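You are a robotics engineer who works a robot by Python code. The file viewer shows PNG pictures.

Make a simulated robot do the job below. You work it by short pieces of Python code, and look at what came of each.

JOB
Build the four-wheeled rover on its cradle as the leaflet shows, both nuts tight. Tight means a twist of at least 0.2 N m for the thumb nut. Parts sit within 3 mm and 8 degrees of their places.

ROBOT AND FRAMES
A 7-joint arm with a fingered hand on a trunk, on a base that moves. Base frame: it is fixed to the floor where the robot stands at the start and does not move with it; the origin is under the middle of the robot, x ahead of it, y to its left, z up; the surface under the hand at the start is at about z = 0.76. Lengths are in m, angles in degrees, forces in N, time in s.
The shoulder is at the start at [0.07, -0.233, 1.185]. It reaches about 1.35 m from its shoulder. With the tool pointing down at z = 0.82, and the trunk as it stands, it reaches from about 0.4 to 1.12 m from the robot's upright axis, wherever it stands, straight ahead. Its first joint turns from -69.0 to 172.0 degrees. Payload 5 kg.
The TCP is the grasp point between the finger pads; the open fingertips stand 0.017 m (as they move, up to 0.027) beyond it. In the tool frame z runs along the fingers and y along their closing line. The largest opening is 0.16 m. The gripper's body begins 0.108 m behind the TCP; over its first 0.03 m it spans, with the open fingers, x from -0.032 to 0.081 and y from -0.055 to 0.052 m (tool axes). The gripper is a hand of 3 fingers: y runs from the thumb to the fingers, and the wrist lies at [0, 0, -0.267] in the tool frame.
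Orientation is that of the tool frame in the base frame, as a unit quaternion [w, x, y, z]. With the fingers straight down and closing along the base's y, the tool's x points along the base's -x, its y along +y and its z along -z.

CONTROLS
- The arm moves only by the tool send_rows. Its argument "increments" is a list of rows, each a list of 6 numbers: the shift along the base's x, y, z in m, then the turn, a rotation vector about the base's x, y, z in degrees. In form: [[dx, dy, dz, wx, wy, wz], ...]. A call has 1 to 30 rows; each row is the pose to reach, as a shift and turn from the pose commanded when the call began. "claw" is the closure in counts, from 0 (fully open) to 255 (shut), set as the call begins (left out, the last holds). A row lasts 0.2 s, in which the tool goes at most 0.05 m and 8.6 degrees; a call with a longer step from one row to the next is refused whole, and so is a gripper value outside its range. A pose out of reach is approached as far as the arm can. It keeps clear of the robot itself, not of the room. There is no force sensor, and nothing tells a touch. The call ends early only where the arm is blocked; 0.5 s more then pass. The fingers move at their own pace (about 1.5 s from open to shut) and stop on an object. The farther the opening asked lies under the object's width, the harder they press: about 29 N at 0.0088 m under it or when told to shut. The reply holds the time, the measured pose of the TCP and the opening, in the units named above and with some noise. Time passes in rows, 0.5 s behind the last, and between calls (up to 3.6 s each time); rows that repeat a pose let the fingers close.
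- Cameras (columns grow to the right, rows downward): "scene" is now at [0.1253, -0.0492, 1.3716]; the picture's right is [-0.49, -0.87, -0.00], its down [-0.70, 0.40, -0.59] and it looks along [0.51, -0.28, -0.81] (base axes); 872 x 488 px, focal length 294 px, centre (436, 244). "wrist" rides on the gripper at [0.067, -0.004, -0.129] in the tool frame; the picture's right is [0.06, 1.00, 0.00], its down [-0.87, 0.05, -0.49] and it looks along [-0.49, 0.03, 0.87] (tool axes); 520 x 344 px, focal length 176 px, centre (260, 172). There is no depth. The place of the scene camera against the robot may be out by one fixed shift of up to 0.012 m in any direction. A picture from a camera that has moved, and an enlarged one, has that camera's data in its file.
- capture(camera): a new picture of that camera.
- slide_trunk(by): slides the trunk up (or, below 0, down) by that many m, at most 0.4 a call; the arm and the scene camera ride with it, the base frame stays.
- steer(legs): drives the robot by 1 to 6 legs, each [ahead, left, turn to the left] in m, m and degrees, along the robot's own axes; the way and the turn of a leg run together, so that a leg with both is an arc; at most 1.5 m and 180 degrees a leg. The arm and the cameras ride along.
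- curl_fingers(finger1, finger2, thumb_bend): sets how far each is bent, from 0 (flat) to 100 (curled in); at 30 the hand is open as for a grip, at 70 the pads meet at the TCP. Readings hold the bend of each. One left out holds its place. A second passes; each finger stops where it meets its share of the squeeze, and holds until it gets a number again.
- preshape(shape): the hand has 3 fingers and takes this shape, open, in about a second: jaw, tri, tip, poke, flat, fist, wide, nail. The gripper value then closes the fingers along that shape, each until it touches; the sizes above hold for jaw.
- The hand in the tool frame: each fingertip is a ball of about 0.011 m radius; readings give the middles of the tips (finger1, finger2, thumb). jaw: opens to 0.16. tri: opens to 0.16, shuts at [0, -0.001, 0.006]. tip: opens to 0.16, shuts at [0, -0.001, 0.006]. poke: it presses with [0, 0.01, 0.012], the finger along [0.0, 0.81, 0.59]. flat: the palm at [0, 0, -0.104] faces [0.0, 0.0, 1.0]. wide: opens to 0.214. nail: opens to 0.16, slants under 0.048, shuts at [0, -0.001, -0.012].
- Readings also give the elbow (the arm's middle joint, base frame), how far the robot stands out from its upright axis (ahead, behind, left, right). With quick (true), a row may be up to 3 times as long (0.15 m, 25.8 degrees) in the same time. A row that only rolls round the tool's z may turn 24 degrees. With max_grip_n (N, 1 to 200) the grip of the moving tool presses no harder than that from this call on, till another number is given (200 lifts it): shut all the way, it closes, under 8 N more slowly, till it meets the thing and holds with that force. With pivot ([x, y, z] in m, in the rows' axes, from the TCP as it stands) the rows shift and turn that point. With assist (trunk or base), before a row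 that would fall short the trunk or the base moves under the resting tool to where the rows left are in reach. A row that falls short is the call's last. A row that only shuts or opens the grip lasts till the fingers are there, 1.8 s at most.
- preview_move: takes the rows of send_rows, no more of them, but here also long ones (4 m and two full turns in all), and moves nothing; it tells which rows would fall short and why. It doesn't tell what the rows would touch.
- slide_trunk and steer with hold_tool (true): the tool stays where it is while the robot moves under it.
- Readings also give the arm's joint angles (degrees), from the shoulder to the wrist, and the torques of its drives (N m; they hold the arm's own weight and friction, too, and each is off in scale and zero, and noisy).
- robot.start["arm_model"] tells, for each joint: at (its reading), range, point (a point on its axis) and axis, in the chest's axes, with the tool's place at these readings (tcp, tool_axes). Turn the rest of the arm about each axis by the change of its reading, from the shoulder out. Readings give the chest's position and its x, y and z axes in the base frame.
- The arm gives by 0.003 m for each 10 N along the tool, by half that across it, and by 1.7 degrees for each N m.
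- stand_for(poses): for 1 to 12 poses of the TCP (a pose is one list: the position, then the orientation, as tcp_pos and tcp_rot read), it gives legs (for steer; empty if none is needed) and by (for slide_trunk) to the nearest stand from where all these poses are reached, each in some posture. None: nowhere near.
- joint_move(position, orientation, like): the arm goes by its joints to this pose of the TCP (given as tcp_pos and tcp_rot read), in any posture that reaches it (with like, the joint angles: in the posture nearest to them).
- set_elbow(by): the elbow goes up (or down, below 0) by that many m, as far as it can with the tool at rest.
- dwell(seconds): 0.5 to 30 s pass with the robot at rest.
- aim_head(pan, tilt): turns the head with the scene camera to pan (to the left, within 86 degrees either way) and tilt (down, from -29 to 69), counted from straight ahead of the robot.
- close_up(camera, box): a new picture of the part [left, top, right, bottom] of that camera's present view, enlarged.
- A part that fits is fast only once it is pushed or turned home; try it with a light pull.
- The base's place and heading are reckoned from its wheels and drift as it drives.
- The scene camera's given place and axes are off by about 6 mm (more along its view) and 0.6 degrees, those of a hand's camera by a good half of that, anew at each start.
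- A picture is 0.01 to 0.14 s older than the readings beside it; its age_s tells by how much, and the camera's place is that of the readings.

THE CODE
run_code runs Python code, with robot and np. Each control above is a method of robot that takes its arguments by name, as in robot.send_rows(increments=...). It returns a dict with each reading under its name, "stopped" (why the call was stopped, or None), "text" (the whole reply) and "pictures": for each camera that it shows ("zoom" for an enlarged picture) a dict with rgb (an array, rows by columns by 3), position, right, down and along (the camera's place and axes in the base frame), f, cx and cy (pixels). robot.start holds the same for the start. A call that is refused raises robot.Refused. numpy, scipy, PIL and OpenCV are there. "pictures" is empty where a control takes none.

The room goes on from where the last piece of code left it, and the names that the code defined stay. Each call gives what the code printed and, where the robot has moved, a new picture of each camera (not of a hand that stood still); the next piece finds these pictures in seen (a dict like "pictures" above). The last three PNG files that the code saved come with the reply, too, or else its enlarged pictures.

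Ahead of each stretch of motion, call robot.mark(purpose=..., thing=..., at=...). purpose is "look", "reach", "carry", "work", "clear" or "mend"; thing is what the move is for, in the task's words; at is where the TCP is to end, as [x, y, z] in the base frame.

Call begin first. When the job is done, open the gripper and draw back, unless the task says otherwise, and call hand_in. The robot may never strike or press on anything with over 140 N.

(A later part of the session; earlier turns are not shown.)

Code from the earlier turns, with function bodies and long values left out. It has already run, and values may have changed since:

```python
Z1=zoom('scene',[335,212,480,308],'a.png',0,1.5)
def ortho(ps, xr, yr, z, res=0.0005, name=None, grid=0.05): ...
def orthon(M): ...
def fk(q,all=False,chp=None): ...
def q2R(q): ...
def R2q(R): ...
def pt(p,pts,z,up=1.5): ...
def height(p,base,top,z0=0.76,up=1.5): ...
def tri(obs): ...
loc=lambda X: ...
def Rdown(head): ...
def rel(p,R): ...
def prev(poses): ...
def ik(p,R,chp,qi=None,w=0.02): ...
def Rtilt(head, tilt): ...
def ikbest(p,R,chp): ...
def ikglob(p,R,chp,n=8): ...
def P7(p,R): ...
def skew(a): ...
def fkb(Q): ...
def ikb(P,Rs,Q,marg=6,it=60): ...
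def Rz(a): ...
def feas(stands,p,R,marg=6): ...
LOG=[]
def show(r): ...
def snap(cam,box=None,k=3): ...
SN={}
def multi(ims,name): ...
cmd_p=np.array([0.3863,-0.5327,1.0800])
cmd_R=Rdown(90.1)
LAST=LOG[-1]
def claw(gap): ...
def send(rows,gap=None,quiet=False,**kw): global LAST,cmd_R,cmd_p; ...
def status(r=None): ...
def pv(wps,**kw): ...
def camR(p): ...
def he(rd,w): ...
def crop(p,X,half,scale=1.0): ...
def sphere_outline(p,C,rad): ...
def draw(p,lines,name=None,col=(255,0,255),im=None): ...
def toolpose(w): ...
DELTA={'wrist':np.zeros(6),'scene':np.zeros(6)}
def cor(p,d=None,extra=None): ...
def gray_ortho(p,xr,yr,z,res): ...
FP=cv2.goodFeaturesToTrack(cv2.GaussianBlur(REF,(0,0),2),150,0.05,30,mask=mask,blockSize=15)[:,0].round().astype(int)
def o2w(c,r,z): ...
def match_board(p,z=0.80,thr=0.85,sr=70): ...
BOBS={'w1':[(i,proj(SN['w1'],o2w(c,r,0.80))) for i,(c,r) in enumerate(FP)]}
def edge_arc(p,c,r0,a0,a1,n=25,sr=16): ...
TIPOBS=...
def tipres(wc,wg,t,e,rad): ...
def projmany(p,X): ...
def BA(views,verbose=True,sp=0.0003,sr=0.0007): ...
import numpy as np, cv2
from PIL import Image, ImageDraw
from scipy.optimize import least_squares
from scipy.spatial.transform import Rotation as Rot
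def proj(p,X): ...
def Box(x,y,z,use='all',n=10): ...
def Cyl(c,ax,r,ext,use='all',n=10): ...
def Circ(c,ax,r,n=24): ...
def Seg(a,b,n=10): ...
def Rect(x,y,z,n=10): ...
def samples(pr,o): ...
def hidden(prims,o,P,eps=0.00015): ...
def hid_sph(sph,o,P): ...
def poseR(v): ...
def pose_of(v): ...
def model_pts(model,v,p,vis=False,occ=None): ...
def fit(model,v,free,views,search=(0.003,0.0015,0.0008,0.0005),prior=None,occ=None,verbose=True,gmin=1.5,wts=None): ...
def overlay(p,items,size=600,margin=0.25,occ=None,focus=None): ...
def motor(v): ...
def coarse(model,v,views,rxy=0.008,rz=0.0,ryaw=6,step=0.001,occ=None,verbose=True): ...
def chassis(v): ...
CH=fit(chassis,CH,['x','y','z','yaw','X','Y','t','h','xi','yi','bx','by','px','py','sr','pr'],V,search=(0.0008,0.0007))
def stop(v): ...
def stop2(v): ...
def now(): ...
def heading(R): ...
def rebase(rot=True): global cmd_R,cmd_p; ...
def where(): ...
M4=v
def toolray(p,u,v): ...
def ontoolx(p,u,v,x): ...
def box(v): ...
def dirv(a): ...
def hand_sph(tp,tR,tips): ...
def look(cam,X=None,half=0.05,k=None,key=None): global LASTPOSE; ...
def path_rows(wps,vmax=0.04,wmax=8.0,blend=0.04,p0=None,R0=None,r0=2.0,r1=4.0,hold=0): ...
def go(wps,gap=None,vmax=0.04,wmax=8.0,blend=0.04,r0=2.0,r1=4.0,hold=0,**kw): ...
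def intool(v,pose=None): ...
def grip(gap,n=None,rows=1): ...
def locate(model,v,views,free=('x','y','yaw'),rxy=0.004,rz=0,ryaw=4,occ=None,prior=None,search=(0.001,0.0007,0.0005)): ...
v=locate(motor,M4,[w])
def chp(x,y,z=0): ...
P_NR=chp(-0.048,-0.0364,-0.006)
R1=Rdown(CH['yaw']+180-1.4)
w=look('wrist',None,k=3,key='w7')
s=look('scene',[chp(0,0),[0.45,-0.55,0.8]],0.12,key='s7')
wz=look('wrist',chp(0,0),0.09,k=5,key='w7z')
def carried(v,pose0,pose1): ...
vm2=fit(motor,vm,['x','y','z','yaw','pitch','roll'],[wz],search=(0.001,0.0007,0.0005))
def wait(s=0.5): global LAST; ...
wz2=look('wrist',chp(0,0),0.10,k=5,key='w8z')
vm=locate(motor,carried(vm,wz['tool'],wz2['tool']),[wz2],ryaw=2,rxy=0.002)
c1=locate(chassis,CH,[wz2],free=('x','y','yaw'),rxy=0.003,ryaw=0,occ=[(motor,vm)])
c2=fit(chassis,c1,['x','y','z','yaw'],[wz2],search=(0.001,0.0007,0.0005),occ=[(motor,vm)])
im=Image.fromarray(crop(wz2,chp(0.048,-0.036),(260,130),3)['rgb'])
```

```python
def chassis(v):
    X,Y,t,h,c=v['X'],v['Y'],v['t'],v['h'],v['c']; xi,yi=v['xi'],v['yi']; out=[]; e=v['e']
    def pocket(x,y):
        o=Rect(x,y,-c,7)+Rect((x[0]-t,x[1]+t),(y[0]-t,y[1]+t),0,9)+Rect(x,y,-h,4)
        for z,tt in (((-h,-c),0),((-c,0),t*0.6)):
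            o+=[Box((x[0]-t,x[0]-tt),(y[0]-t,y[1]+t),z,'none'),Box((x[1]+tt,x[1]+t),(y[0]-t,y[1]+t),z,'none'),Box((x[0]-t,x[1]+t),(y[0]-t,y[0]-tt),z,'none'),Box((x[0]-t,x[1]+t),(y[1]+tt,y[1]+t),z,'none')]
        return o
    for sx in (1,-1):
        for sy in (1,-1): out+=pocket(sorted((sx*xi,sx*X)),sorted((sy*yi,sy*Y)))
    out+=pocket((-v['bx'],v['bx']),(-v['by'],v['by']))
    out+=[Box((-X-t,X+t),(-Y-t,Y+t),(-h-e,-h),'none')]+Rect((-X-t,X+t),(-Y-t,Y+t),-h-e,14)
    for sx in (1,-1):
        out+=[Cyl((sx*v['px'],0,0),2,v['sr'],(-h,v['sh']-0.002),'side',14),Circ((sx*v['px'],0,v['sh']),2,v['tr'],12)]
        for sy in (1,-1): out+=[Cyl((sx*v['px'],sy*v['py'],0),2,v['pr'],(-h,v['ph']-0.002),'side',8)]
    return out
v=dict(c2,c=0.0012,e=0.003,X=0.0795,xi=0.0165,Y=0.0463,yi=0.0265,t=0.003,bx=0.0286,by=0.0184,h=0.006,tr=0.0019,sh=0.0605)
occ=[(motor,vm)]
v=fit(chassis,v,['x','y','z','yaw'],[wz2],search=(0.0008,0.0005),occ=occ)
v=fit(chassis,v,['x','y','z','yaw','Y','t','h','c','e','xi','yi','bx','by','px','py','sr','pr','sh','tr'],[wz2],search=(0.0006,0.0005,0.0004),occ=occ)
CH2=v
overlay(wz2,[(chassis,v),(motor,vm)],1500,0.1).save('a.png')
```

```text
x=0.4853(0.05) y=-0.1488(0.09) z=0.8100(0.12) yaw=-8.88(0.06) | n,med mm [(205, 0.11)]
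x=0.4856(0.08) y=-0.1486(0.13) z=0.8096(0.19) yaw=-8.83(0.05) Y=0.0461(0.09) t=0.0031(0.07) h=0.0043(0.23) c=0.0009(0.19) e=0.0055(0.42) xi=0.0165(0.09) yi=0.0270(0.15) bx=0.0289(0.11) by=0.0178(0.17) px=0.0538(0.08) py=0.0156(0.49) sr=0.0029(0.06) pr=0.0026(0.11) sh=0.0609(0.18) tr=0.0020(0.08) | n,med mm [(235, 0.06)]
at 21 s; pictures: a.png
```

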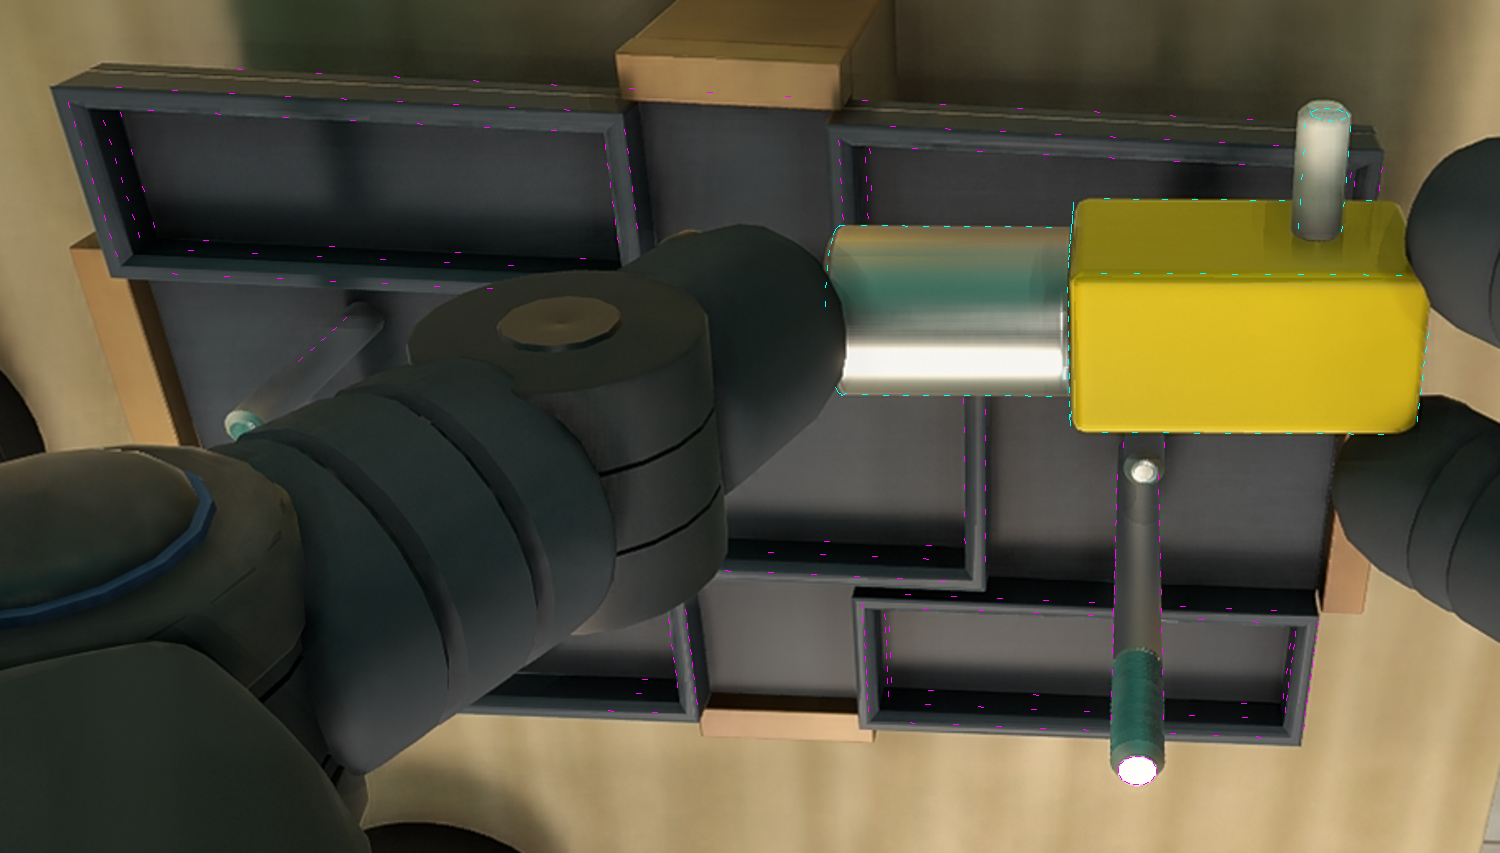

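```python
def ortho_obj(p,v,xr,yr,z,res=0.0001,grid=0.01):
    c,R=pose_of(v); q=dict(p); q['position']=R.T@(p['position']-c)
    for k in ['right','down','along']: q[k]=R.T@p[k]
    return ortho(q,xr,yr,z,res,grid=grid)
ortho_obj(wz2,CH2,[-0.09,0.09],[-0.058,0.058],0,0.00012).rotate(90,expand=True).save('a.png')
```

```text
at 21 s; pictures: a.png
```

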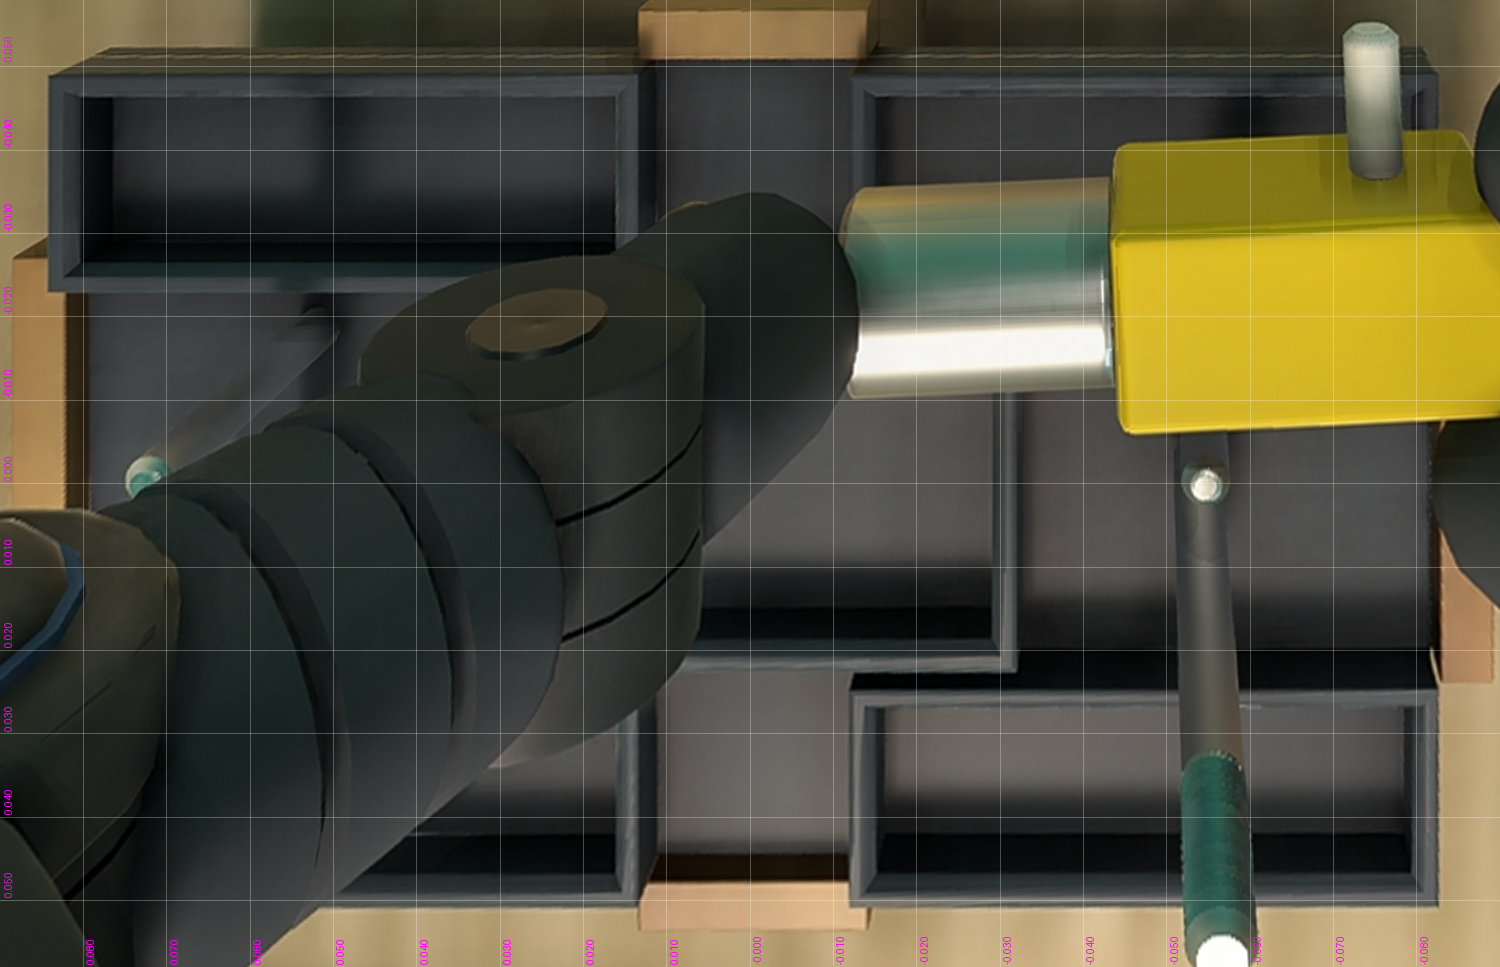

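```python
v=dict(CH2); c=chp(0,0); p,R=pose_of(CH2); p=p+R@np.array([0.00075,0.0004,0.001]); v.update(x=p[0],y=p[1],z=p[2],t=0.0033,X=0.083-0.0033,Y=0.0496-0.0033,xi=0.0127+0.0033,yi=0.0238+0.0033,c=0.0014,h=0.006,e=0.0035,bx=0.0290,by=0.0183,px=0.054,py=0.016,sh=0.060,sr=0.003,pr=0.0025)
v=fit(chassis,v,['x','y','z','yaw'],[wz2],search=(0.0005,0.0004),occ=occ)
v=fit(chassis,v,['x','y','z','yaw','Y','t','h','c','e','xi','yi','bx','by','px','sr','pr','sh','tr'],[wz2],search=(0.0004,0.0004),occ=occ)
CH2=v
def move_for(vpart,target_p,target_R,pose):
    """tool command that takes the part (seen at vpart while tool read pose) to the target"""
    p,R=pose_of(vpart); dR=target_R@R.T; tp,tR=pose
    return cmd_p+(target_p+dR@(tp-p)-tp), dR@cmd_R
def inch(vc,x,y,z=0):
    p,R=pose_of(vc); return p+R@np.array([x,y,z])
def relch(vp,vc):
    p,R=pose_of(vc); q,Q=pose_of(vp); return (R.T@(q-p)*1000).round(2),Rot.from_matrix(R.T@Q).as_euler('ZYX',degrees=True).round(2)
print(relch(vm,CH2))
tp_,tR_=move_for(vm,inch(CH2,-0.0479,-0.0367,0.004),Rz(CH2['yaw']),wz2['tool']); print(tp_-cmd_p,heading(tR_))
overlay(wz2,[(chassis,v),(motor,vm)],1200,0.1).save('a.png')
```

```text
x=0.4862(0.06) y=-0.1481(0.08) z=0.8104(0.12) yaw=-8.81(0.05) | n,med mm [(172, 0.11)]
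x=0.4860(0.07) y=-0.1487(0.10) z=0.8112(0.16) yaw=-8.83(0.05) Y=0.0464(0.08) t=0.0030(0.06) h=0.0068(0.18) c=0.0013(0.13) e=0.0014(0.40) xi=0.0155(0.07) yi=0.0266(0.10) bx=0.0295(0.10) by=0.0184(0.16) px=0.0542(0.08) sr=0.0029(0.06) pr=0.0025(0.34) sh=0.0593(0.16) tr=0.0020(0.08) | n,med mm [(246, 0.05)]
(array([-50.72, -41.51,  23.34]), array([ 2.33, -0.41, -0.31]))
[ 0.0037  0.0041 -0.0193] 167.65521501237438
at 21 s; pictures: a.png
```

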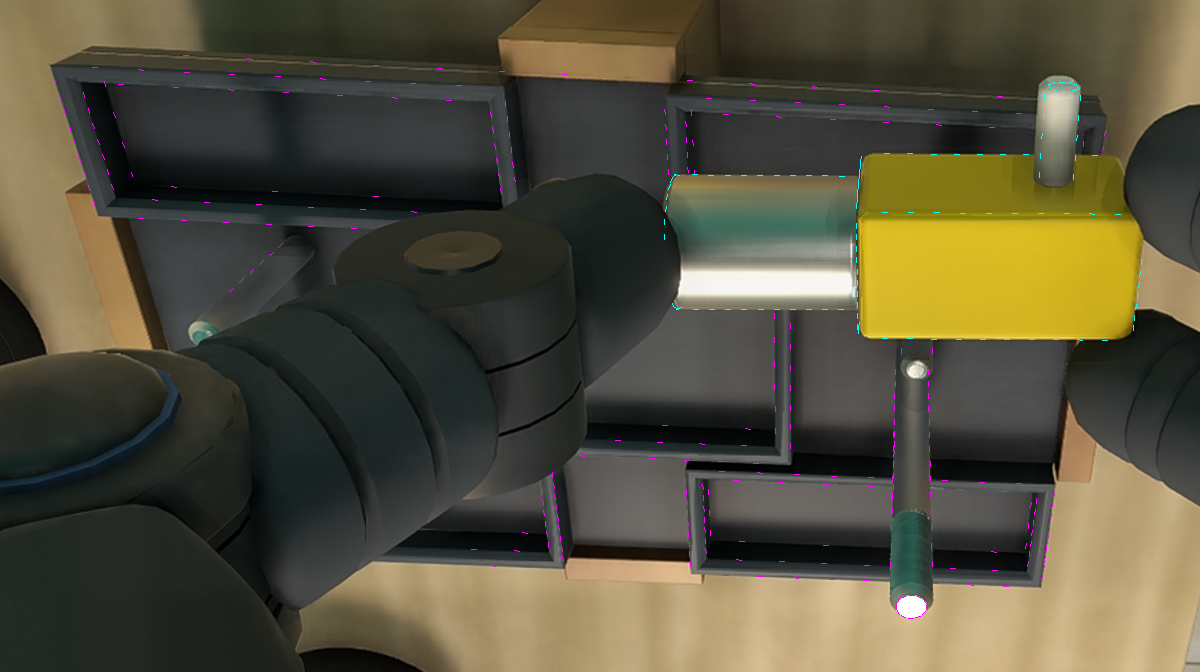

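```python
PKX,PKY=0.0477,0.0365
tp_,tR_=move_for(vm,inch(CH2,-PKX,-PKY,0.004),Rz(CH2['yaw']),wz2['tool'])
r=go([(tp_,tR_)],vmax=0.012)
def both(model,vp,pose0,vc,half=0.10,k=5,free=('x','y','yaw'),extra=(),center=None):
    w=look('wrist',inch(vc,0,0) if center is None else center,half,k=k)
    vp=locate(model,carried(vp,pose0,w['tool']),[w],free=free,rxy=0.002,ryaw=2)
    oc=[(model,vp)]+list(extra)
    vc=coarse(chassis,vc,[w],rxy=0.0035,rz=0.0014,ryaw=0,step=0.0007,occ=oc)
    vc=fit(chassis,vc,['x','y','z','yaw'],[w],search=(0.0007,0.0005,0.0004),occ=oc)
    print('part in chassis',*relch(vp,vc),'in tool',intool(vp,w['tool'])[0])
    return w,vp,vc
w,vm,vc=both(motor,vm,wz2['tool'],CH2)
s=look('scene',chp(0,0),0.1,key='s9')
multi([overlay(w,[(motor,vm),(chassis,vc)],900,0.7,focus=1),overlay(s,[(chassis,CH)],600,0.1)],'a.png')
```

```text
t 22.3 tcp [0.437, -0.1772, 0.8368] err mm [1.6 0.1 1.1] deg [-0.35 -0.2   0.17] gap 0.055 [55.0, 57.0, 56.0] [[0.0153, 0.0404, 0.0061], [-0.0149, 0.0357, 0.0061], [-0.0004, -0.0395, 0.0048]]
   q [-66.8, 137.7, 31.0, 131.3, -45.9, -12.4, -3.0] tq [39.04, 9.09, 8.98, 6.11, 0.11, -0.33, -0.07] chest [-0.074, 0.1141, 1.3565]
coarse [0.1 0.1 0. ] 0.0 4.73
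x=0.4340(0.07) y=-0.1777(0.05) yaw=-8.91(0.14) | n,med mm [(103, 0.07)]
coarse [ 0.7  0.  -1.4] 0 4.36
x=0.4867(0.03) y=-0.1487(0.05) z=0.8097(0.07) yaw=-8.63(0.03) | n,med mm [(270, 0.05)]
part in chassis [-47.79 -36.61   4.03] [-0.28 -0.11 -0.13] in tool [0.002  0.0014 0.021 ]
Traceback (most recent call last):
  File "code43", line 14, in <module>
    multi([overlay(w,[(motor,vm),(chassis,vc)],900,0.7,focus=1),overlay(s,[(chassis,CH)],600,0.1)],'a.png')
                                                                ~~~~~~~^^^^^^^^^^^^^^^^^^^^^^^^^^
  File "code40", line 2, in chassis
    X,Y,t,h,c=v['X'],v['Y'],v['t'],v['h'],v['c']; xi,yi=v['xi'],v['yi']; out=[]; e=v['e']
                                          ~^^^^^
KeyError: 'c'
at 22 s; pictures: scene, wrist, 254_zoom.png, 255_zoom.png, 256_zoom.png
```

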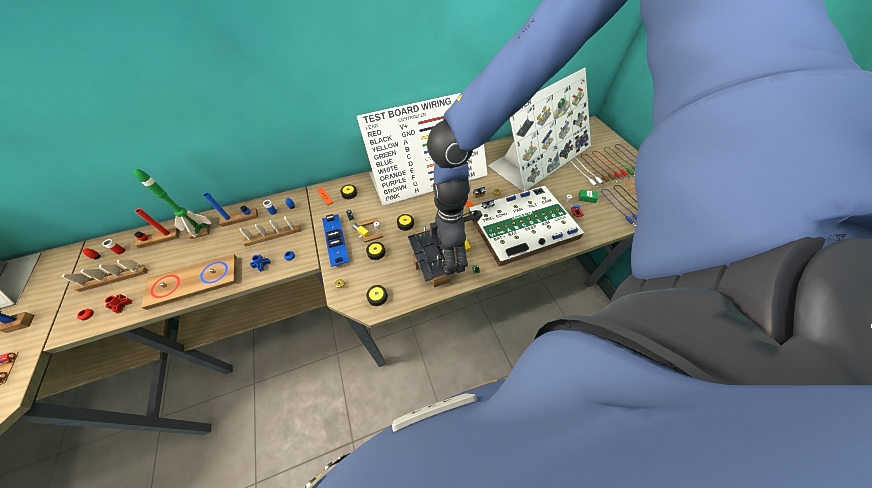

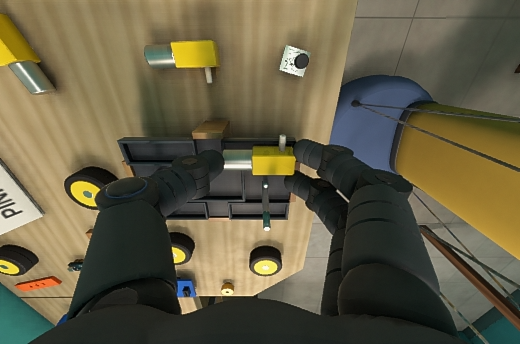

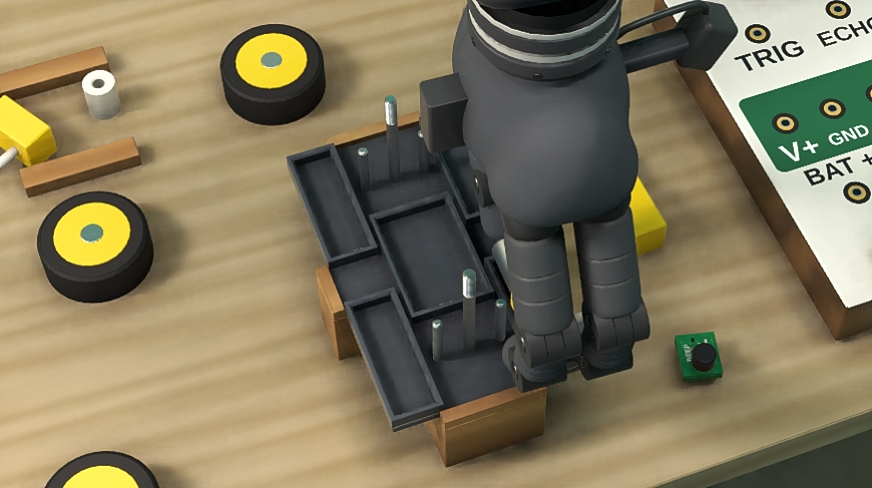

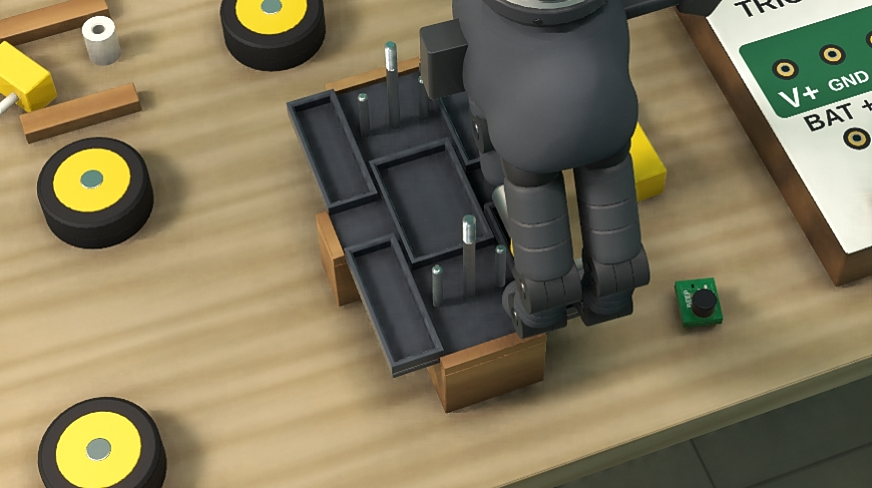

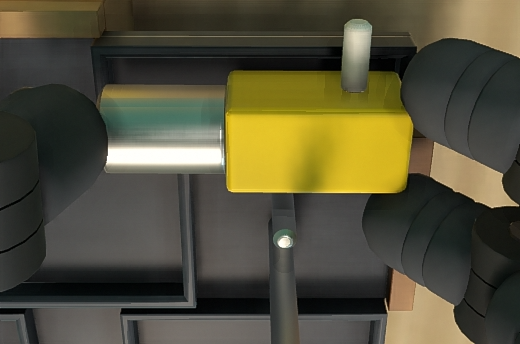

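```python
Image.new('RGB',(8,8)).save('a.png')
CH=dict(CH2,x=0.4862,y=-0.1490,z=0.8105,yaw=-8.7)
r=go([(cmd_p+[0.0001,0.0001,-0.009],cmd_R)],vmax=0.004)
w,vm,vc=both(motor,vm,w['tool'],vc)
overlay(w,[(motor,vm),(chassis,vc)],900,0.5,focus=1).save('a.png')
```

```text
t 23.6 tcp [0.4364, -0.1774, 0.8292] err mm [ 0.9 -0.2  2.5] deg [-0.28 -0.29  0.17] gap 0.053 [55.0, 59.0, 57.0] [[0.0153, 0.0404, 0.0061], [-0.015, 0.033, 0.0054], [-0.0002, -0.0364, 0.0037]]
   q [-66.3, 139.2, 28.9, 130.9, -43.6, -12.4, -3.0] tq [35.15, 9.09, 7.72, 4.8, 1.03, -0.16, -0.16] chest [-0.0747, 0.1143, 1.356]
coarse [-0.6  0.8  0. ] 2.0 4.04
x=0.4329(0.07) y=-0.1770(0.06) yaw=-6.31(0.17) | n,med mm [(79, 0.12)]
coarse [-0.7  0.   1.4] 0 4.12
x=0.4862(0.03) y=-0.1483(0.05) z=0.8111(0.07) yaw=-8.96(0.03) | n,med mm [(267, 0.05)]
part in chassis [-48.18 -36.58  -1.55] [ 2.65 -0.07 -0.19] in tool [0.0015 0.0023 0.021 ]
at 24 s; pictures: scene, wrist, a.png
```

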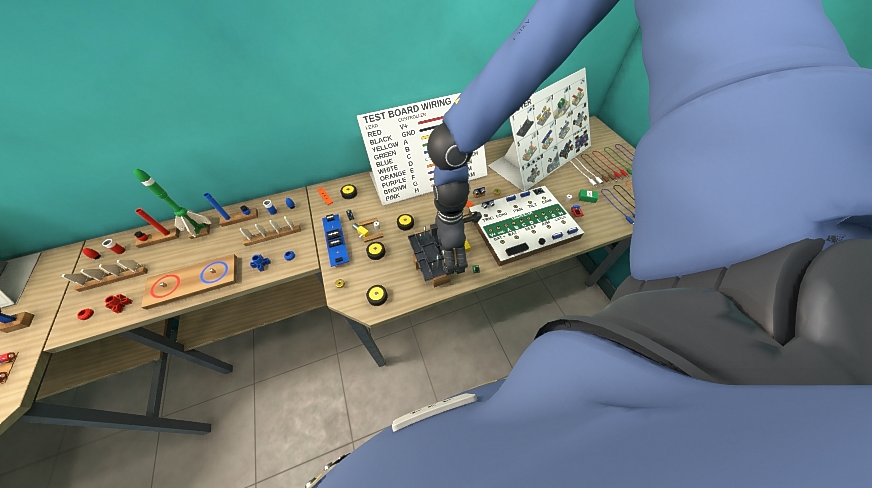

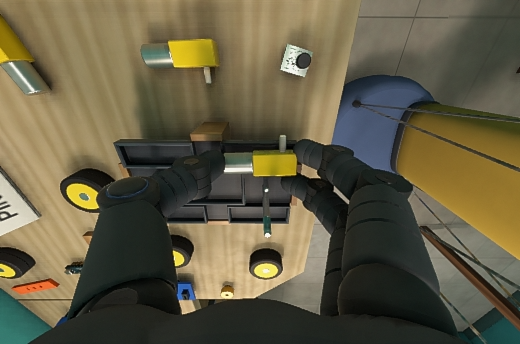

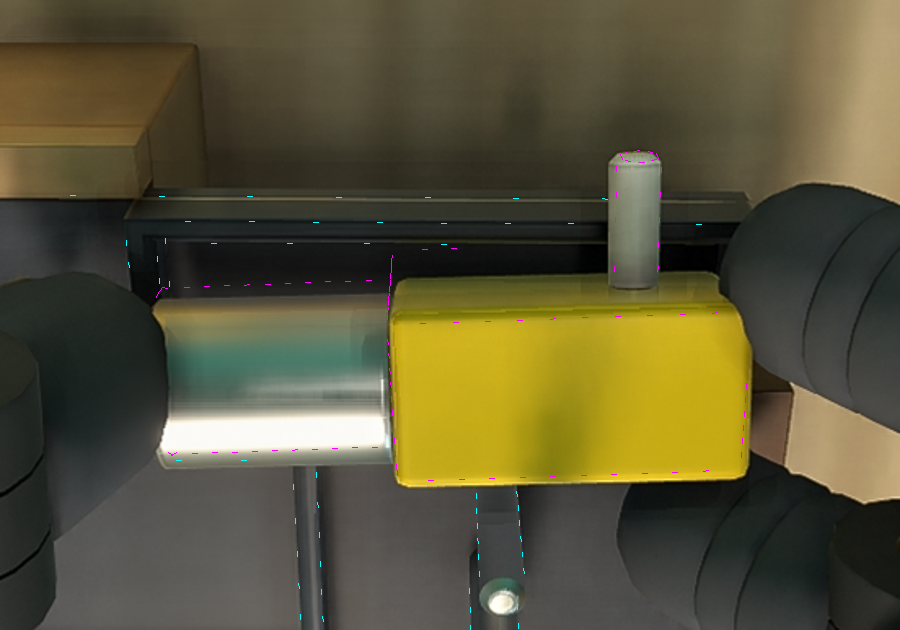

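```python
w6=look('wrist',inch(vc,-0.048,-0.036,0.005),0.045,k=6)
best=[]
for roll in (8,14,20):
    v=dict(vm,roll=roll,y=vm['y']+np.radians(roll)*0.016,pitch=0)
    v=locate(motor,v,[w6],free=('x','y','yaw'),rxy=0.003,ryaw=2)
    v=fit(motor,v,['x','y','z','yaw','pitch','roll'],[w6],search=(0.001,0.0007,0.0005)); print(*relch(v,vc)); best.append(v)
s=look('scene',chp(-0.048,-0.036),0.06,key='s10')
multi([overlay(w6,[(motor,best[1]),(chassis,vc)],900,0.4,focus=1),overlay(s,[(motor,best[1])],600,0.8)],'a.png')
```

```text
coarse [0.5 1.2 0. ] 0.0 4.53
x=0.4331(0.07) y=-0.1736(0.08) yaw=-6.36(0.21) | n,med mm [(86, 0.16)]
x=0.4332(0.23) y=-0.1738(0.22) z=0.8116(0.43) yaw=-7.17(0.44) pitch=-0.24(0.78) roll=11.83(0.46) | n,med mm [(97, 0.1)]
[-48.4  -33.42   0.46] [ 1.79 -0.24 11.83]
coarse [0.5 0.5 0. ] -2.0 4.59
x=0.4334(0.06) y=-0.1726(0.06) yaw=-7.85(0.18) | n,med mm [(82, 0.13)]
x=0.4334(0.21) y=-0.1740(0.20) z=0.8121(0.37) yaw=-7.42(0.39) pitch=-0.75(0.72) roll=12.37(0.38) | n,med mm [(99, 0.08)]
[-48.22 -33.59   0.95] [ 1.54 -0.75 12.37]
coarse [ 0.5 -0.9  0. ] 0.0 4.4
x=0.4334(0.08) y=-0.1720(0.07) yaw=-6.13(0.22) | n,med mm [(74, 0.15)]
x=0.4328(0.18) y=-0.1738(0.22) z=0.8125(0.50) yaw=-6.01(0.35) pitch=0.54(0.63) roll=16.14(0.52) | n,med mm [(98, 0.11)]
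[-48.77 -33.46   1.41] [ 2.95  0.54 16.14]
at 24 s; pictures: a.png
```

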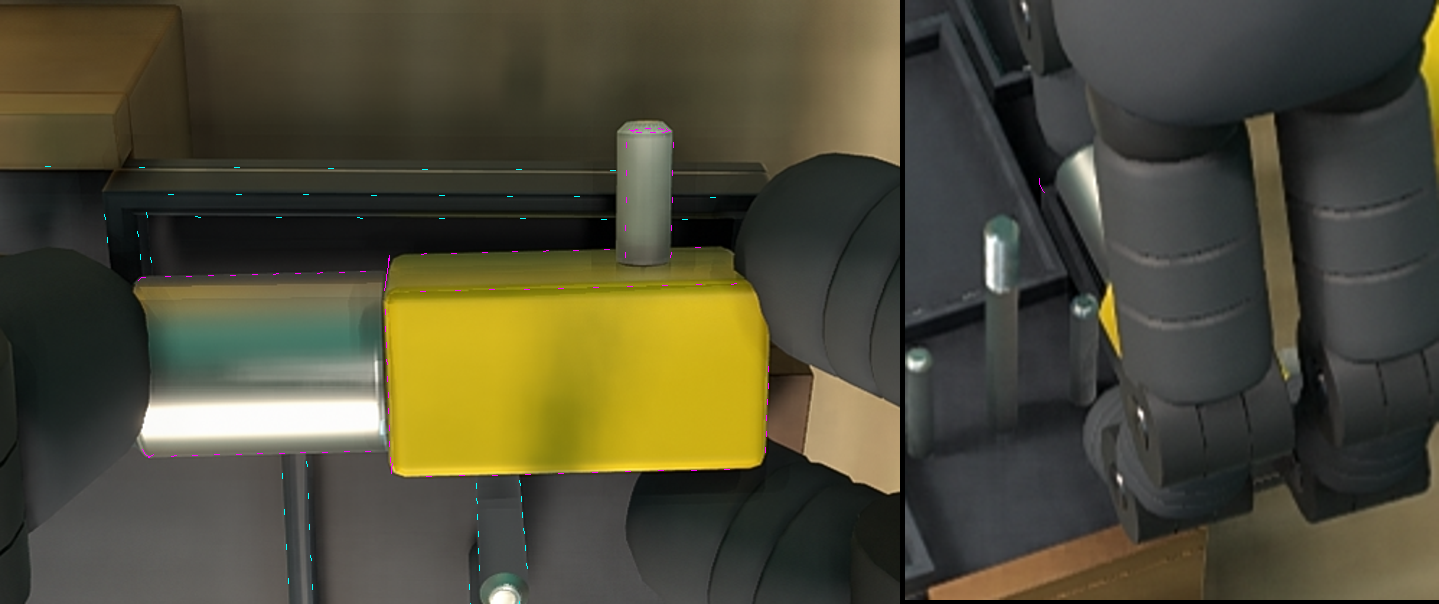

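```python
def register(p,vc0=None,occ=None,rxy=0.0042,rz=0.0021,z=True,verbose=True):
    """shift the camera so that the chassis appears at CH"""
    v=coarse(chassis,vc0 or CH,[p],rxy=rxy,rz=rz if z else 0,ryaw=0,step=0.0007,occ=occ,verbose=False)
    v=fit(chassis,v,['x','y','z','yaw'] if z else ['x','y','yaw'],[p],search=(0.0008,0.0005,0.0004),occ=occ,verbose=verbose)
    c,R=pose_of(v); c0,R0=pose_of(CH); dR=R0@R.T; q=dict(p)
    q['position']=c0+dR@(p['position']-c)
    for k in ['right','down','along']: q[k]=dR@p[k]
    if 'sph' in p: q['sph']=[(c0+dR@(a-c),b) for a,b in p['sph']]
    if 'tool' in p: q['tool']=(c0+dR@(p['tool'][0]-c),dR@p['tool'][1])
    return q
wA=look('wrist',[chp(0,0),[0.49,-0.27,0.77]],0.09,k=5,key='w10')
RV=[register(cor(SN['w7'])),register(wA),register(cor(SN['s1']),z=False),register(cor(dict(Z1,cam='scene')),rxy=0.008,z=False)]
v=dict(M4,x=0.490,y=-0.271,z=0.7635,yaw=-6,side=1,H=0.021,cz=0.0105)
v=coarse(motor,v,RV[:3],rxy=0.006,rz=0.003,ryaw=4)
v=fit(motor,v,['x','y','z','yaw'],RV,search=(0.0015,0.001))
v=fit(motor,v,['x','y','z','yaw','L','W','H','cl','r','cz','sx','sz','sr','sl'],RV,search=(0.001,0.0007,0.0005)); M1=v
multi([overlay(p,[(motor,v)],390,0.2) for p in RV],'a.png')
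```

```text
x=0.4863(0.04) y=-0.1483(0.07) z=0.8109(0.10) yaw=-8.83(0.04) | n,med mm [(273, 0.09)]
x=0.4862(0.03) y=-0.1484(0.05) z=0.8111(0.07) yaw=-8.96(0.03) | n,med mm [(273, 0.06)]
x=0.4857(0.04) y=-0.1534(0.03) yaw=-8.68(0.03) | n,med mm [(489, 0.12)]
x=0.4841(0.05) y=-0.1537(0.03) yaw=-8.65(0.03) | n,med mm [(481, 0.11)]
coarse [ 0.  3. -3.] 0.0 12.71
x=0.4900(0.10) y=-0.2683(0.06) z=0.7598(0.20) yaw=-6.43(0.11) | n,med mm [(132, 0.26), (141, 0.29), (131, 0.21), (127, 0.29)]
x=0.4904(0.13) y=-0.2685(0.06) z=0.7606(0.27) yaw=-6.47(0.11) L=0.0369(0.12) W=0.0187(0.09) H=0.0196(0.28) cl=0.0254(0.27) r=0.0092(0.07) cz=0.0088(0.43) sx=0.0106(0.19) sz=0.0106(0.48) sr=0.0026(0.07) sl=0.0136(0.12) | n,med mm [(129, 0.17), (120, 0.17), (128, 0.15), (127, 0.23)]
at 24 s; pictures: a.png
```

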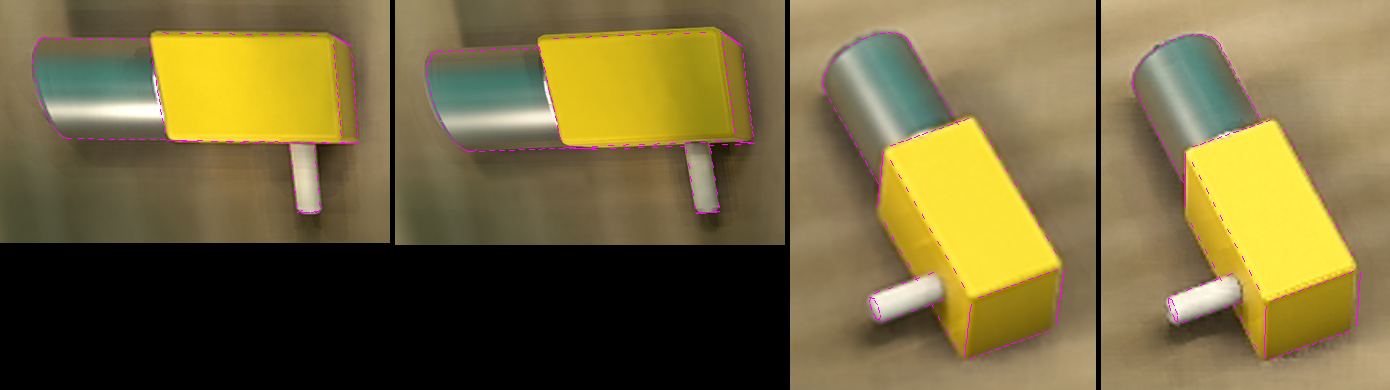

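```python
MOT=dict(L=0.0369,W=0.0186,H=0.0202,cl=0.0254,r=0.0092,cz=0.0101,sx=0.0106,sz=0.0101,sr=0.0026,sl=0.0136)
def raw(p):
    q=dict(p)
    if q.pop('cor',None):
        pos,R=q.pop('given'); q.update(position=pos,right=R[:,0],down=R[:,1],along=R[:,2])
    return q
SN['w10']=raw(wA)
KP={'ch':np.array([(x,y,0) for x in (-0.083,0,0.083) for y in (-0.0496,0.0496)]+[(-0.054,0,0.06),(0.054,0,0.06)]),
    'm':np.array([(x,y,z) for x in (-0.031,0.006) for y in (-0.009,0.009) for z in (0.002,0.02)]+[(0.031,0,0.01)])}
OOBS=[]   # (view, object name, kp key, uv, weight)
def add_obj(view,name,kp,model,v0,rxy=0.005,rz=0.002,six=True,occ=None):
    p=cor(SN[view]); v=coarse(model,v0,[p],rxy=rxy,rz=rz,ryaw=0,step=0.0007,verbose=False,occ=occ)
    v=fit(model,v,['x','y','z','yaw'],[p],search=(0.0008,0.0006),verbose=False,occ=occ)
    v=dict(v,pitch=0,roll=0); print(view,name,end=' ')
    v=fit(model,v,['x','y','z','yaw']+(['pitch','roll'] if six else []),[p],search=(0.0006,0.0005),prior=dict(pitch=0.5,roll=0.5),occ=occ)
    c,R=pose_of(v); OOBS.append((view,name,kp,proj(p,KP[kp]@R.T+c))); return v
SN['w1']['sph']=hand_sph(*toolpose(SN['w1']),LOG[1]['fingertips']); SN['w2z']['sph']=[]
for k in ['w7','w8z','w10']: add_obj(k,'CH','ch',chassis,CH)
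for k in ['w1','s1','s7','s9']: add_obj(k,'CH','ch',chassis,dict(CH,x=0.485,y=-0.153))
for k in ['w7','w10']: add_obj(k,'M1','m',motor,dict(M1,**MOT))
add_obj('s1','M1','m',motor,dict(M1,**MOT,)|dict(y=M1['y']-0.004),rz=0)
m4a=dict(MOT,x=0.3168,y=-0.7036,z=0.7625,yaw=44.2,side=-1); m4b=dict(MOT,x=0.3461,y=-0.7878,z=0.7635,yaw=36.3,side=-1)
for k in ['w2z','w1','s2']: add_obj(k,'M4a','m',motor,m4a,rz=0.003 if k=='w2z' else 0)
for k in ['w3b','w4','s3']: add_obj(k,'M4b','m',motor,m4b,rz=0.004 if k!='s3' else 0)
Image.new('RGB',(8,8)).save('a.png')
```

```text
w7 CH x=0.4863(0.05) y=-0.1483(0.08) z=0.8109(0.11) yaw=-8.81(0.05) pitch=0.02(0.07) roll=0.05(0.09) | n,med mm [(265, 0.09)]
w8z CH x=0.4860(0.04) y=-0.1487(0.06) z=0.8112(0.09) yaw=-8.81(0.04) pitch=0.01(0.05) roll=0.03(0.07) | n,med mm [(284, 0.06)]
w10 CH x=0.4862(0.03) y=-0.1484(0.06) z=0.8112(0.08) yaw=-8.92(0.04) pitch=0.05(0.05) roll=0.03(0.07) | n,med mm [(281, 0.06)]
w1 CH x=0.4861(0.18) y=-0.1498(0.64) z=0.8101(0.64) yaw=-8.68(0.12) pitch=-0.17(0.12) roll=-0.14(0.10) | n,med mm [(179, 0.11)]
s1 CH x=0.4867(0.40) y=-0.1540(0.20) z=0.8088(0.66) yaw=-8.67(0.04) pitch=0.07(0.09) roll=-0.02(0.08) | n,med mm [(484, 0.12)]
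s7 CH x=0.4869(0.50) y=-0.1542(0.25) z=0.8082(0.83) yaw=-8.65(0.05) pitch=0.05(0.11) roll=0.01(0.10) | n,med mm [(390, 0.12)]
s9 CH x=0.4868(0.57) y=-0.1541(0.27) z=0.8084(0.93) yaw=-8.67(0.05) pitch=0.09(0.12) roll=0.09(0.11) | n,med mm [(338, 0.12)]
w7 M1 x=0.4900(0.17) y=-0.2677(0.08) z=0.7604(0.48) yaw=-6.79(0.13) pitch=-0.05(0.32) roll=0.09(0.33) | n,med mm [(131, 0.09)]
w10 M1 x=0.4902(0.14) y=-0.2683(0.08) z=0.7601(0.31) yaw=-6.69(0.12) pitch=-0.31(0.29) roll=0.25(0.30) | n,med mm [(133, 0.09)]
s1 M1 x=0.4951(1.70) y=-0.2766(1.25) z=0.7518(2.84) yaw=-6.17(0.23) pitch=-0.25(0.40) roll=-0.01(0.38) | n,med mm [(136, 0.14)]
w2z M4a x=0.3160(0.12) y=-0.7028(0.10) z=0.7603(0.36) yaw=44.16(0.17) pitch=-0.35(0.30) roll=-0.29(0.38) | n,med mm [(140, 0.06)]
w1 M4a x=0.3169(0.13) y=-0.7054(0.51) z=0.7604(1.19) yaw=44.28(0.20) pitch=-0.65(0.52) roll=-0.67(0.48) | n,med mm [(118, 0.12)]
s2 M4a x=0.3195(0.79) y=-0.7113(2.35) z=0.7561(2.32) yaw=43.91(0.40) pitch=0.41(0.39) roll=-1.01(0.72) | n,med mm [(124, 0.14)]
w3b M4b x=0.3457(0.07) y=-0.7884(0.08) z=0.7622(0.21) yaw=36.28(0.09) pitch=0.11(0.28) roll=0.12(0.24) | n,med mm [(128, 0.06)]
w4 M4b x=0.3441(0.13) y=-0.7877(0.13) z=0.7584(0.32) yaw=36.26(0.20) pitch=0.06(0.30) roll=-0.69(0.53) | n,med mm [(136, 0.09)]
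s3 M4b x=0.3495(1.00) y=-0.7964(3.09) z=0.7568(2.72) yaw=36.62(0.55) pitch=-0.28(0.44) roll=-0.38(0.66) | n,med mm [(105, 0.13)]
at 24 s; pictures: a.png
```

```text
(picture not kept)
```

```python
OBJ0={'CH':(0.486,-0.149,0.811,-8.7),'M1':(0.490,-0.268,0.760,-6.6),'M4a':(0.316,-0.703,0.76,44.2),'M4b':(0.345,-0.788,0.76,36.3)}
same={'w2z':'w2','w4f':'w4','w8z':'w7','s7':'s7','s9':'s7'}
def BA2(sp=0.0008,sr=0.0012):
    views=sorted(set(list(BOBS)+[o[0] for o in OOBS])); grp=sorted(set(same.get(v,v) for v in views)); on=list(OBJ0); nF=len(FP)
    def unpack(x):
        return x[:6],x[6:12],x[12],x[13],x[14:16],x[16],x[17:17+4*len(on)].reshape(-1,4),x[17+4*len(on):].reshape(-1,6)
    def f(x,ret=False):
        dw,ds,zb,rad,scl,zt,ob,ex=unpack(x); res=[]; acc=np.zeros((nF,2)); ws=np.zeros(nF); st=[]
        C={n:cor(SN[n],dw if SN[n]['cam']=='wrist' else ds,ex[grp.index(same.get(n,n))]) for n in views}
        for n in BOBS:
            p=C[n]; ii=np.array([o[0] for o in BOBS[n]]); uv=np.array([o[1] for o in BOBS[n]])
            D=p['along']+np.outer((uv[:,0]-p['cx'])/p['f'],p['right'])+np.outer((uv[:,1]-p['cy'])/p['f'],p['down'])
            X=(p['position']+D*((zb-p['position'][2])/D[:,2])[:,None])[:,:2]; acc[ii]+=X; ws[ii]+=1; st.append((ii,X))
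        M=acc/np.maximum(ws,1)[:,None]
        for ii,X in st: res.append(((X-M[ii])/0.0002).ravel())
        info=[]
        for n,name,kp,uv in OOBS:
            o=ob[on.index(name)]; K=KP[kp]*(1+scl[0 if kp=='ch' else 1]); p=C[n]
            W=K@Rz(np.degrees(o[3])).T+np.array([o[0],o[1],o[2] if kp=='ch' else zt]); mpp=((W-p['position'])@p['along']).mean()/p['f']
            e=(proj(p,W)-uv)*mpp; res.append((e/(0.0001+0.4*mpp)).ravel()); info.append((n,name,round(float(np.abs(e).mean()*1e3),2)))
        if ret: return info
        for wg,t,e in TIPOBS: res.append(tipres(cor(wg,dw),wg,t,e,rad)/0.0010)
        iss=np.array([SN[g]['cam']=='scene' for g in grp])[:,None]
        res+=[dw[:3]/0.004,dw[3:]/0.007,ds[:3]/0.012,ds[3:]/0.012,[(zb-0.8)/0.02,(rad-0.011)/0.001],scl/0.01,(ex[:,:3]/np.where(iss,0.0003,sp)).ravel(),(ex[:,3:]/np.where(iss,0.0004,sr)).ravel(),(ob[1:,2]-zt)/0.001]
        return np.concatenate(res)
    ob0=np.array([OBJ0[k] for k in on],float); ob0[:,3]=np.radians(ob0[:,3])
    x0=np.r_[DELTA['wrist'],DELTA['scene'],0.797,0.011,0,0,0.76,ob0.ravel(),np.zeros(6*len(grp))]
    s=least_squares(f,x0,loss='soft_l1',x_scale=0.001); dw,ds,zb,rad,scl,zt,ob,ex=unpack(s.x); sd=np.sqrt(np.diag(np.linalg.inv(s.jac.T@s.jac)))
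    print('dw',dw[:3]*1e3,np.degrees(dw[3:]),'sd',sd[:3]*1e3,np.degrees(sd[3:6])); print('ds',ds[:3]*1e3,np.degrees(ds[3:])); print('zb',zb,'zt',zt,sd[16],'scale',scl,sd[14:16])
    for k,o in zip(on,ob): print(k,o[:3],np.degrees(o[3]))
    for n,e in zip(grp,ex): print(n,(e[:3]*1e3).round(2),np.degrees(e[3:]).round(3))
    print(f(s.x,True)); return dw,ds,zb,zt,dict(zip(on,ob))
out=BA2()
```

```text
dw [ 2.7043 -1.1352 -2.7018] [0.0846 0.043  0.0798] sd [0.2229 0.3687 1.2128] [0.0488 0.0608 0.0854]
ds [-3.621   0.7675  0.8726] [-0.508  -0.2439  0.0405]
zb 0.7967654523151553 zt 0.7617718387180367 0.0013774360317905048 scale [-0.0028 -0.0071] [0.0018 0.0022]
CH [ 0.4857 -0.1492  0.8115] -8.834001193200404
M1 [ 0.4893 -0.2684  0.7618] -6.698267397804572
M4a [ 0.316  -0.7026  0.7618] 44.03725083992457
M4b [ 0.3456 -0.7882  0.7618] 36.179057065902434
s1 [-0.04  0.05 -0.05] [0.001 0.001 0.003]
s2 [-0.01 -0.04  0.01] [-0.002  0.    -0.001]
s3 [-0.04 -0.02 -0.  ] [-0.001  0.004 -0.004]
s7 [0.09 0.01 0.04] [ 0.003 -0.005  0.003]
w1 [0.27 1.76 0.15] [ 0.053  0.085 -0.014]
w10 [-0.29 -0.52 -0.17] [ 0.031 -0.055  0.115]
w2 [-0.37  0.41 -0.46] [ 0.028  0.046 -0.097]
w3b [-0.1  -0.09 -1.26] [ 0.002 -0.01  -0.01 ]
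w4 [ 1.21 -0.26  1.86] [ 0.01   0.022 -0.031]
w7 [-0.24 -0.37  0.42] [-0.089  0.012  0.061]
[('w7', 'CH', 0.07), ('w8z', 'CH', 0.14), ('w10', 'CH', 0.09), ('w1', 'CH', 0.11), ('s1', 'CH', 0.07), ('s7', 'CH', 0.04), ('s9', 'CH', 0.05), ('w7', 'M1', 0.09), ('w10', 'M1', 0.06), ('s1', 'M1', 0.08), ('w2z', 'M4a', 0.05), ('w1', 'M4a', 0.09), ('s2', 'M4a', 0.12), ('w3b', 'M4b', 0.02), ('w4', 'M4b', 0.07), ('s3', 'M4b', 0.06)]
at 24 s; pictures: none, as the robot has not moved
```

```python
DELTA['wrist'],DELTA['scene']=out[0],out[1]; ZT=0.7612
for k in ['X','Y','t','xi','yi','bx','by','px','py','sh']: CH[k]*=0.998
CH.update(x=0.4857,y=-0.1492,z=0.8115,yaw=-8.83)
MOT={k:v*0.994 for k,v in MOT.items()}; PKX,PKY=0.0476,0.0364
wA=cor(raw(wA)); w6=cor(raw(w6))
vc=coarse(chassis,CH,[wA],rxy=0.002,rz=0.0014,ryaw=0,step=0.0007); vc=fit(chassis,vc,['x','y','z','yaw'],[wA],search=(0.0006,0.0004))
vm=dict(best[1],**MOT); d=pose_of(vm)[0]-w6['position']; p=w6['position']+d*1.015; vm.update(x=p[0],y=p[1],z=p[2])
vm=fit(motor,vm,['x','y','z','yaw','pitch','roll'],[w6],search=(0.0007,0.0005)); print(*relch(vm,vc)); print(intool(vm,w6['tool'])[0])
p,R=pose_of(vm); dR=Rot.from_rotvec(dirv(CH['yaw'])*np.radians(-8)).as_matrix()
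tgt=inch(vc,-PKX,-PKY,0.004); Rt_=Rz(vc['yaw'])@Rot.from_euler('x',vm['roll']-8,degrees=True).as_matrix()
tp_,tR_=move_for(vm,tgt,Rt_,w6['tool']); tp_=tp_+[0,0,0.003]
print(tp_-cmd_p,np.degrees(Rot.from_matrix(tR_@cmd_R.T).as_rotvec()))
_=pv([(cmd_p+[0,0,0.006],cmd_R),(tp_,tR_),(tp_-[0,0,0.009],tR_)],vmax=0.005,blend=0.002)
Image.new('RGB',(8,8)).save('a.png')
```

```text
coarse [ 0.8  0.8 -0.7] 0 4.02
x=0.4862(0.03) y=-0.1486(0.06) z=0.8112(0.07) yaw=-9.04(0.03) | n,med mm [(273, 0.06)]
x=0.4335(0.22) y=-0.1733(0.22) z=0.8105(0.40) yaw=-7.27(0.42) pitch=-0.26(0.74) roll=12.33(0.38) | n,med mm [(93, 0.07)]
[-48.15 -32.68  -0.75] [ 1.76 -0.26 12.33]
[-0.0022  0.0025  0.0201]
[ 0.0004 -0.0011  0.0079] [-7.8819  1.3965 -1.7805]
8 would fall short: row 5, 6, 7, 8 (row 5: joint 1, 2 at its end (1 is at the shoulder); short by 0.004 m and 0.0 degrees; another posture of the arm reaches the last pose; with assist the robot looks for a place from which the rows are in reach)
at 24 s; pictures: scene, wrist, a.png
```

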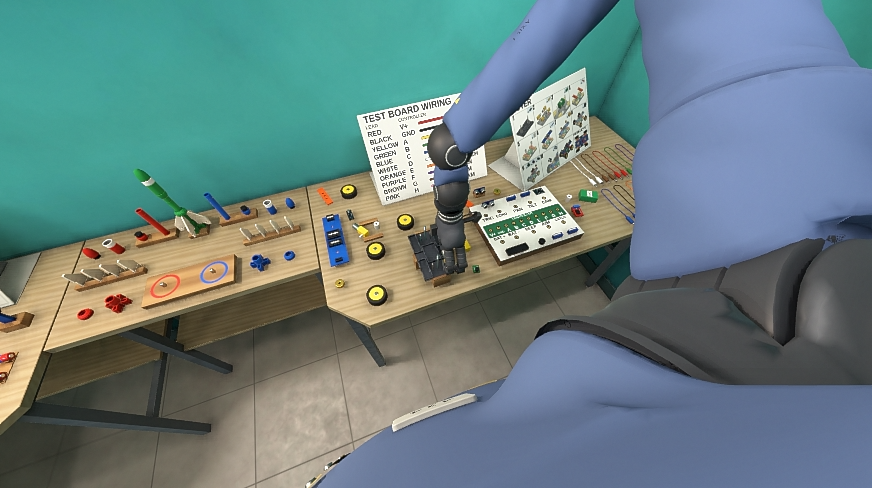

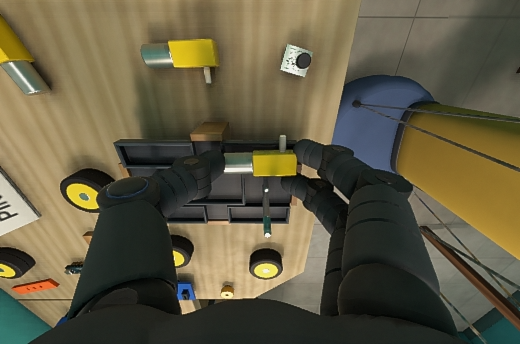

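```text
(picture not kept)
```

```python
Rt_=Rz(vc['yaw'])@Rot.from_euler('x',vm['roll']-4,degrees=True).as_matrix()
tp_,tR_=move_for(vm,inch(vc,-PKX,-PKY,0.0035),Rt_,w6['tool']); tp_=tp_+[0,0,0.003]
rr=pv([(cmd_p+[0,0,0.006],cmd_R),(tp_,tR_),(tp_-[0,0,0.009],tR_)],vmax=0.005,blend=0.002)
if 'every row' in rr['text']:
    robot.mark(purpose='mend',thing='motor',at=[float(x) for x in tp_-[0,0,0.008]])
    r=go([(cmd_p+[0,0,0.006],cmd_R),(tp_,tR_)],vmax=0.004,blend=0.001,wmax=3)
    w,vm,vc=both(motor,vm,w6['tool'],vc,free=('x','y','z','yaw','pitch','roll'))
    overlay(w,[(motor,vm),(chassis,vc)],900,0.5,focus=1).save('a.png')
```

```text
7 every row is in reach
t 25.1 tcp [0.436, -0.1795, 0.8349] err mm [0.4 0.1 0.9] deg [-0.28  0.31  0.39] gap 0.053 [55.0, 59.0, 57.0] [[0.0153, 0.0404, 0.0061], [-0.0145, 0.033, 0.0067], [-0.0002, -0.0364, 0.0037]]
   q [-66.1, 142.7, 29.2, 130.8, -46.6, -11.2, 2.4] tq [39.14, 8.92, 7.96, 5.04, -0.2, -0.19, -0.09] chest [-0.0734, 0.114, 1.3548]
coarse [ 0.1 -0.6  0. ] 0.0 5.26
x=0.4335(0.25) y=-0.1794(0.19) z=0.8148(0.41) yaw=-8.11(0.39) pitch=1.88(0.86) roll=7.33(0.42) | n,med mm [(93, 0.11)]
coarse [ 1.4 -1.4  0. ] 0 4.57
x=0.4876(0.03) y=-0.1499(0.05) z=0.8110(0.07) yaw=-9.02(0.04) | n,med mm [(271, 0.05)]
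part in chassis [-48.78 -37.68   3.84] [0.9  1.88 7.33] in tool [-0.0015  0.0027  0.0199]
at 25 s; pictures: scene, wrist, a.png
```

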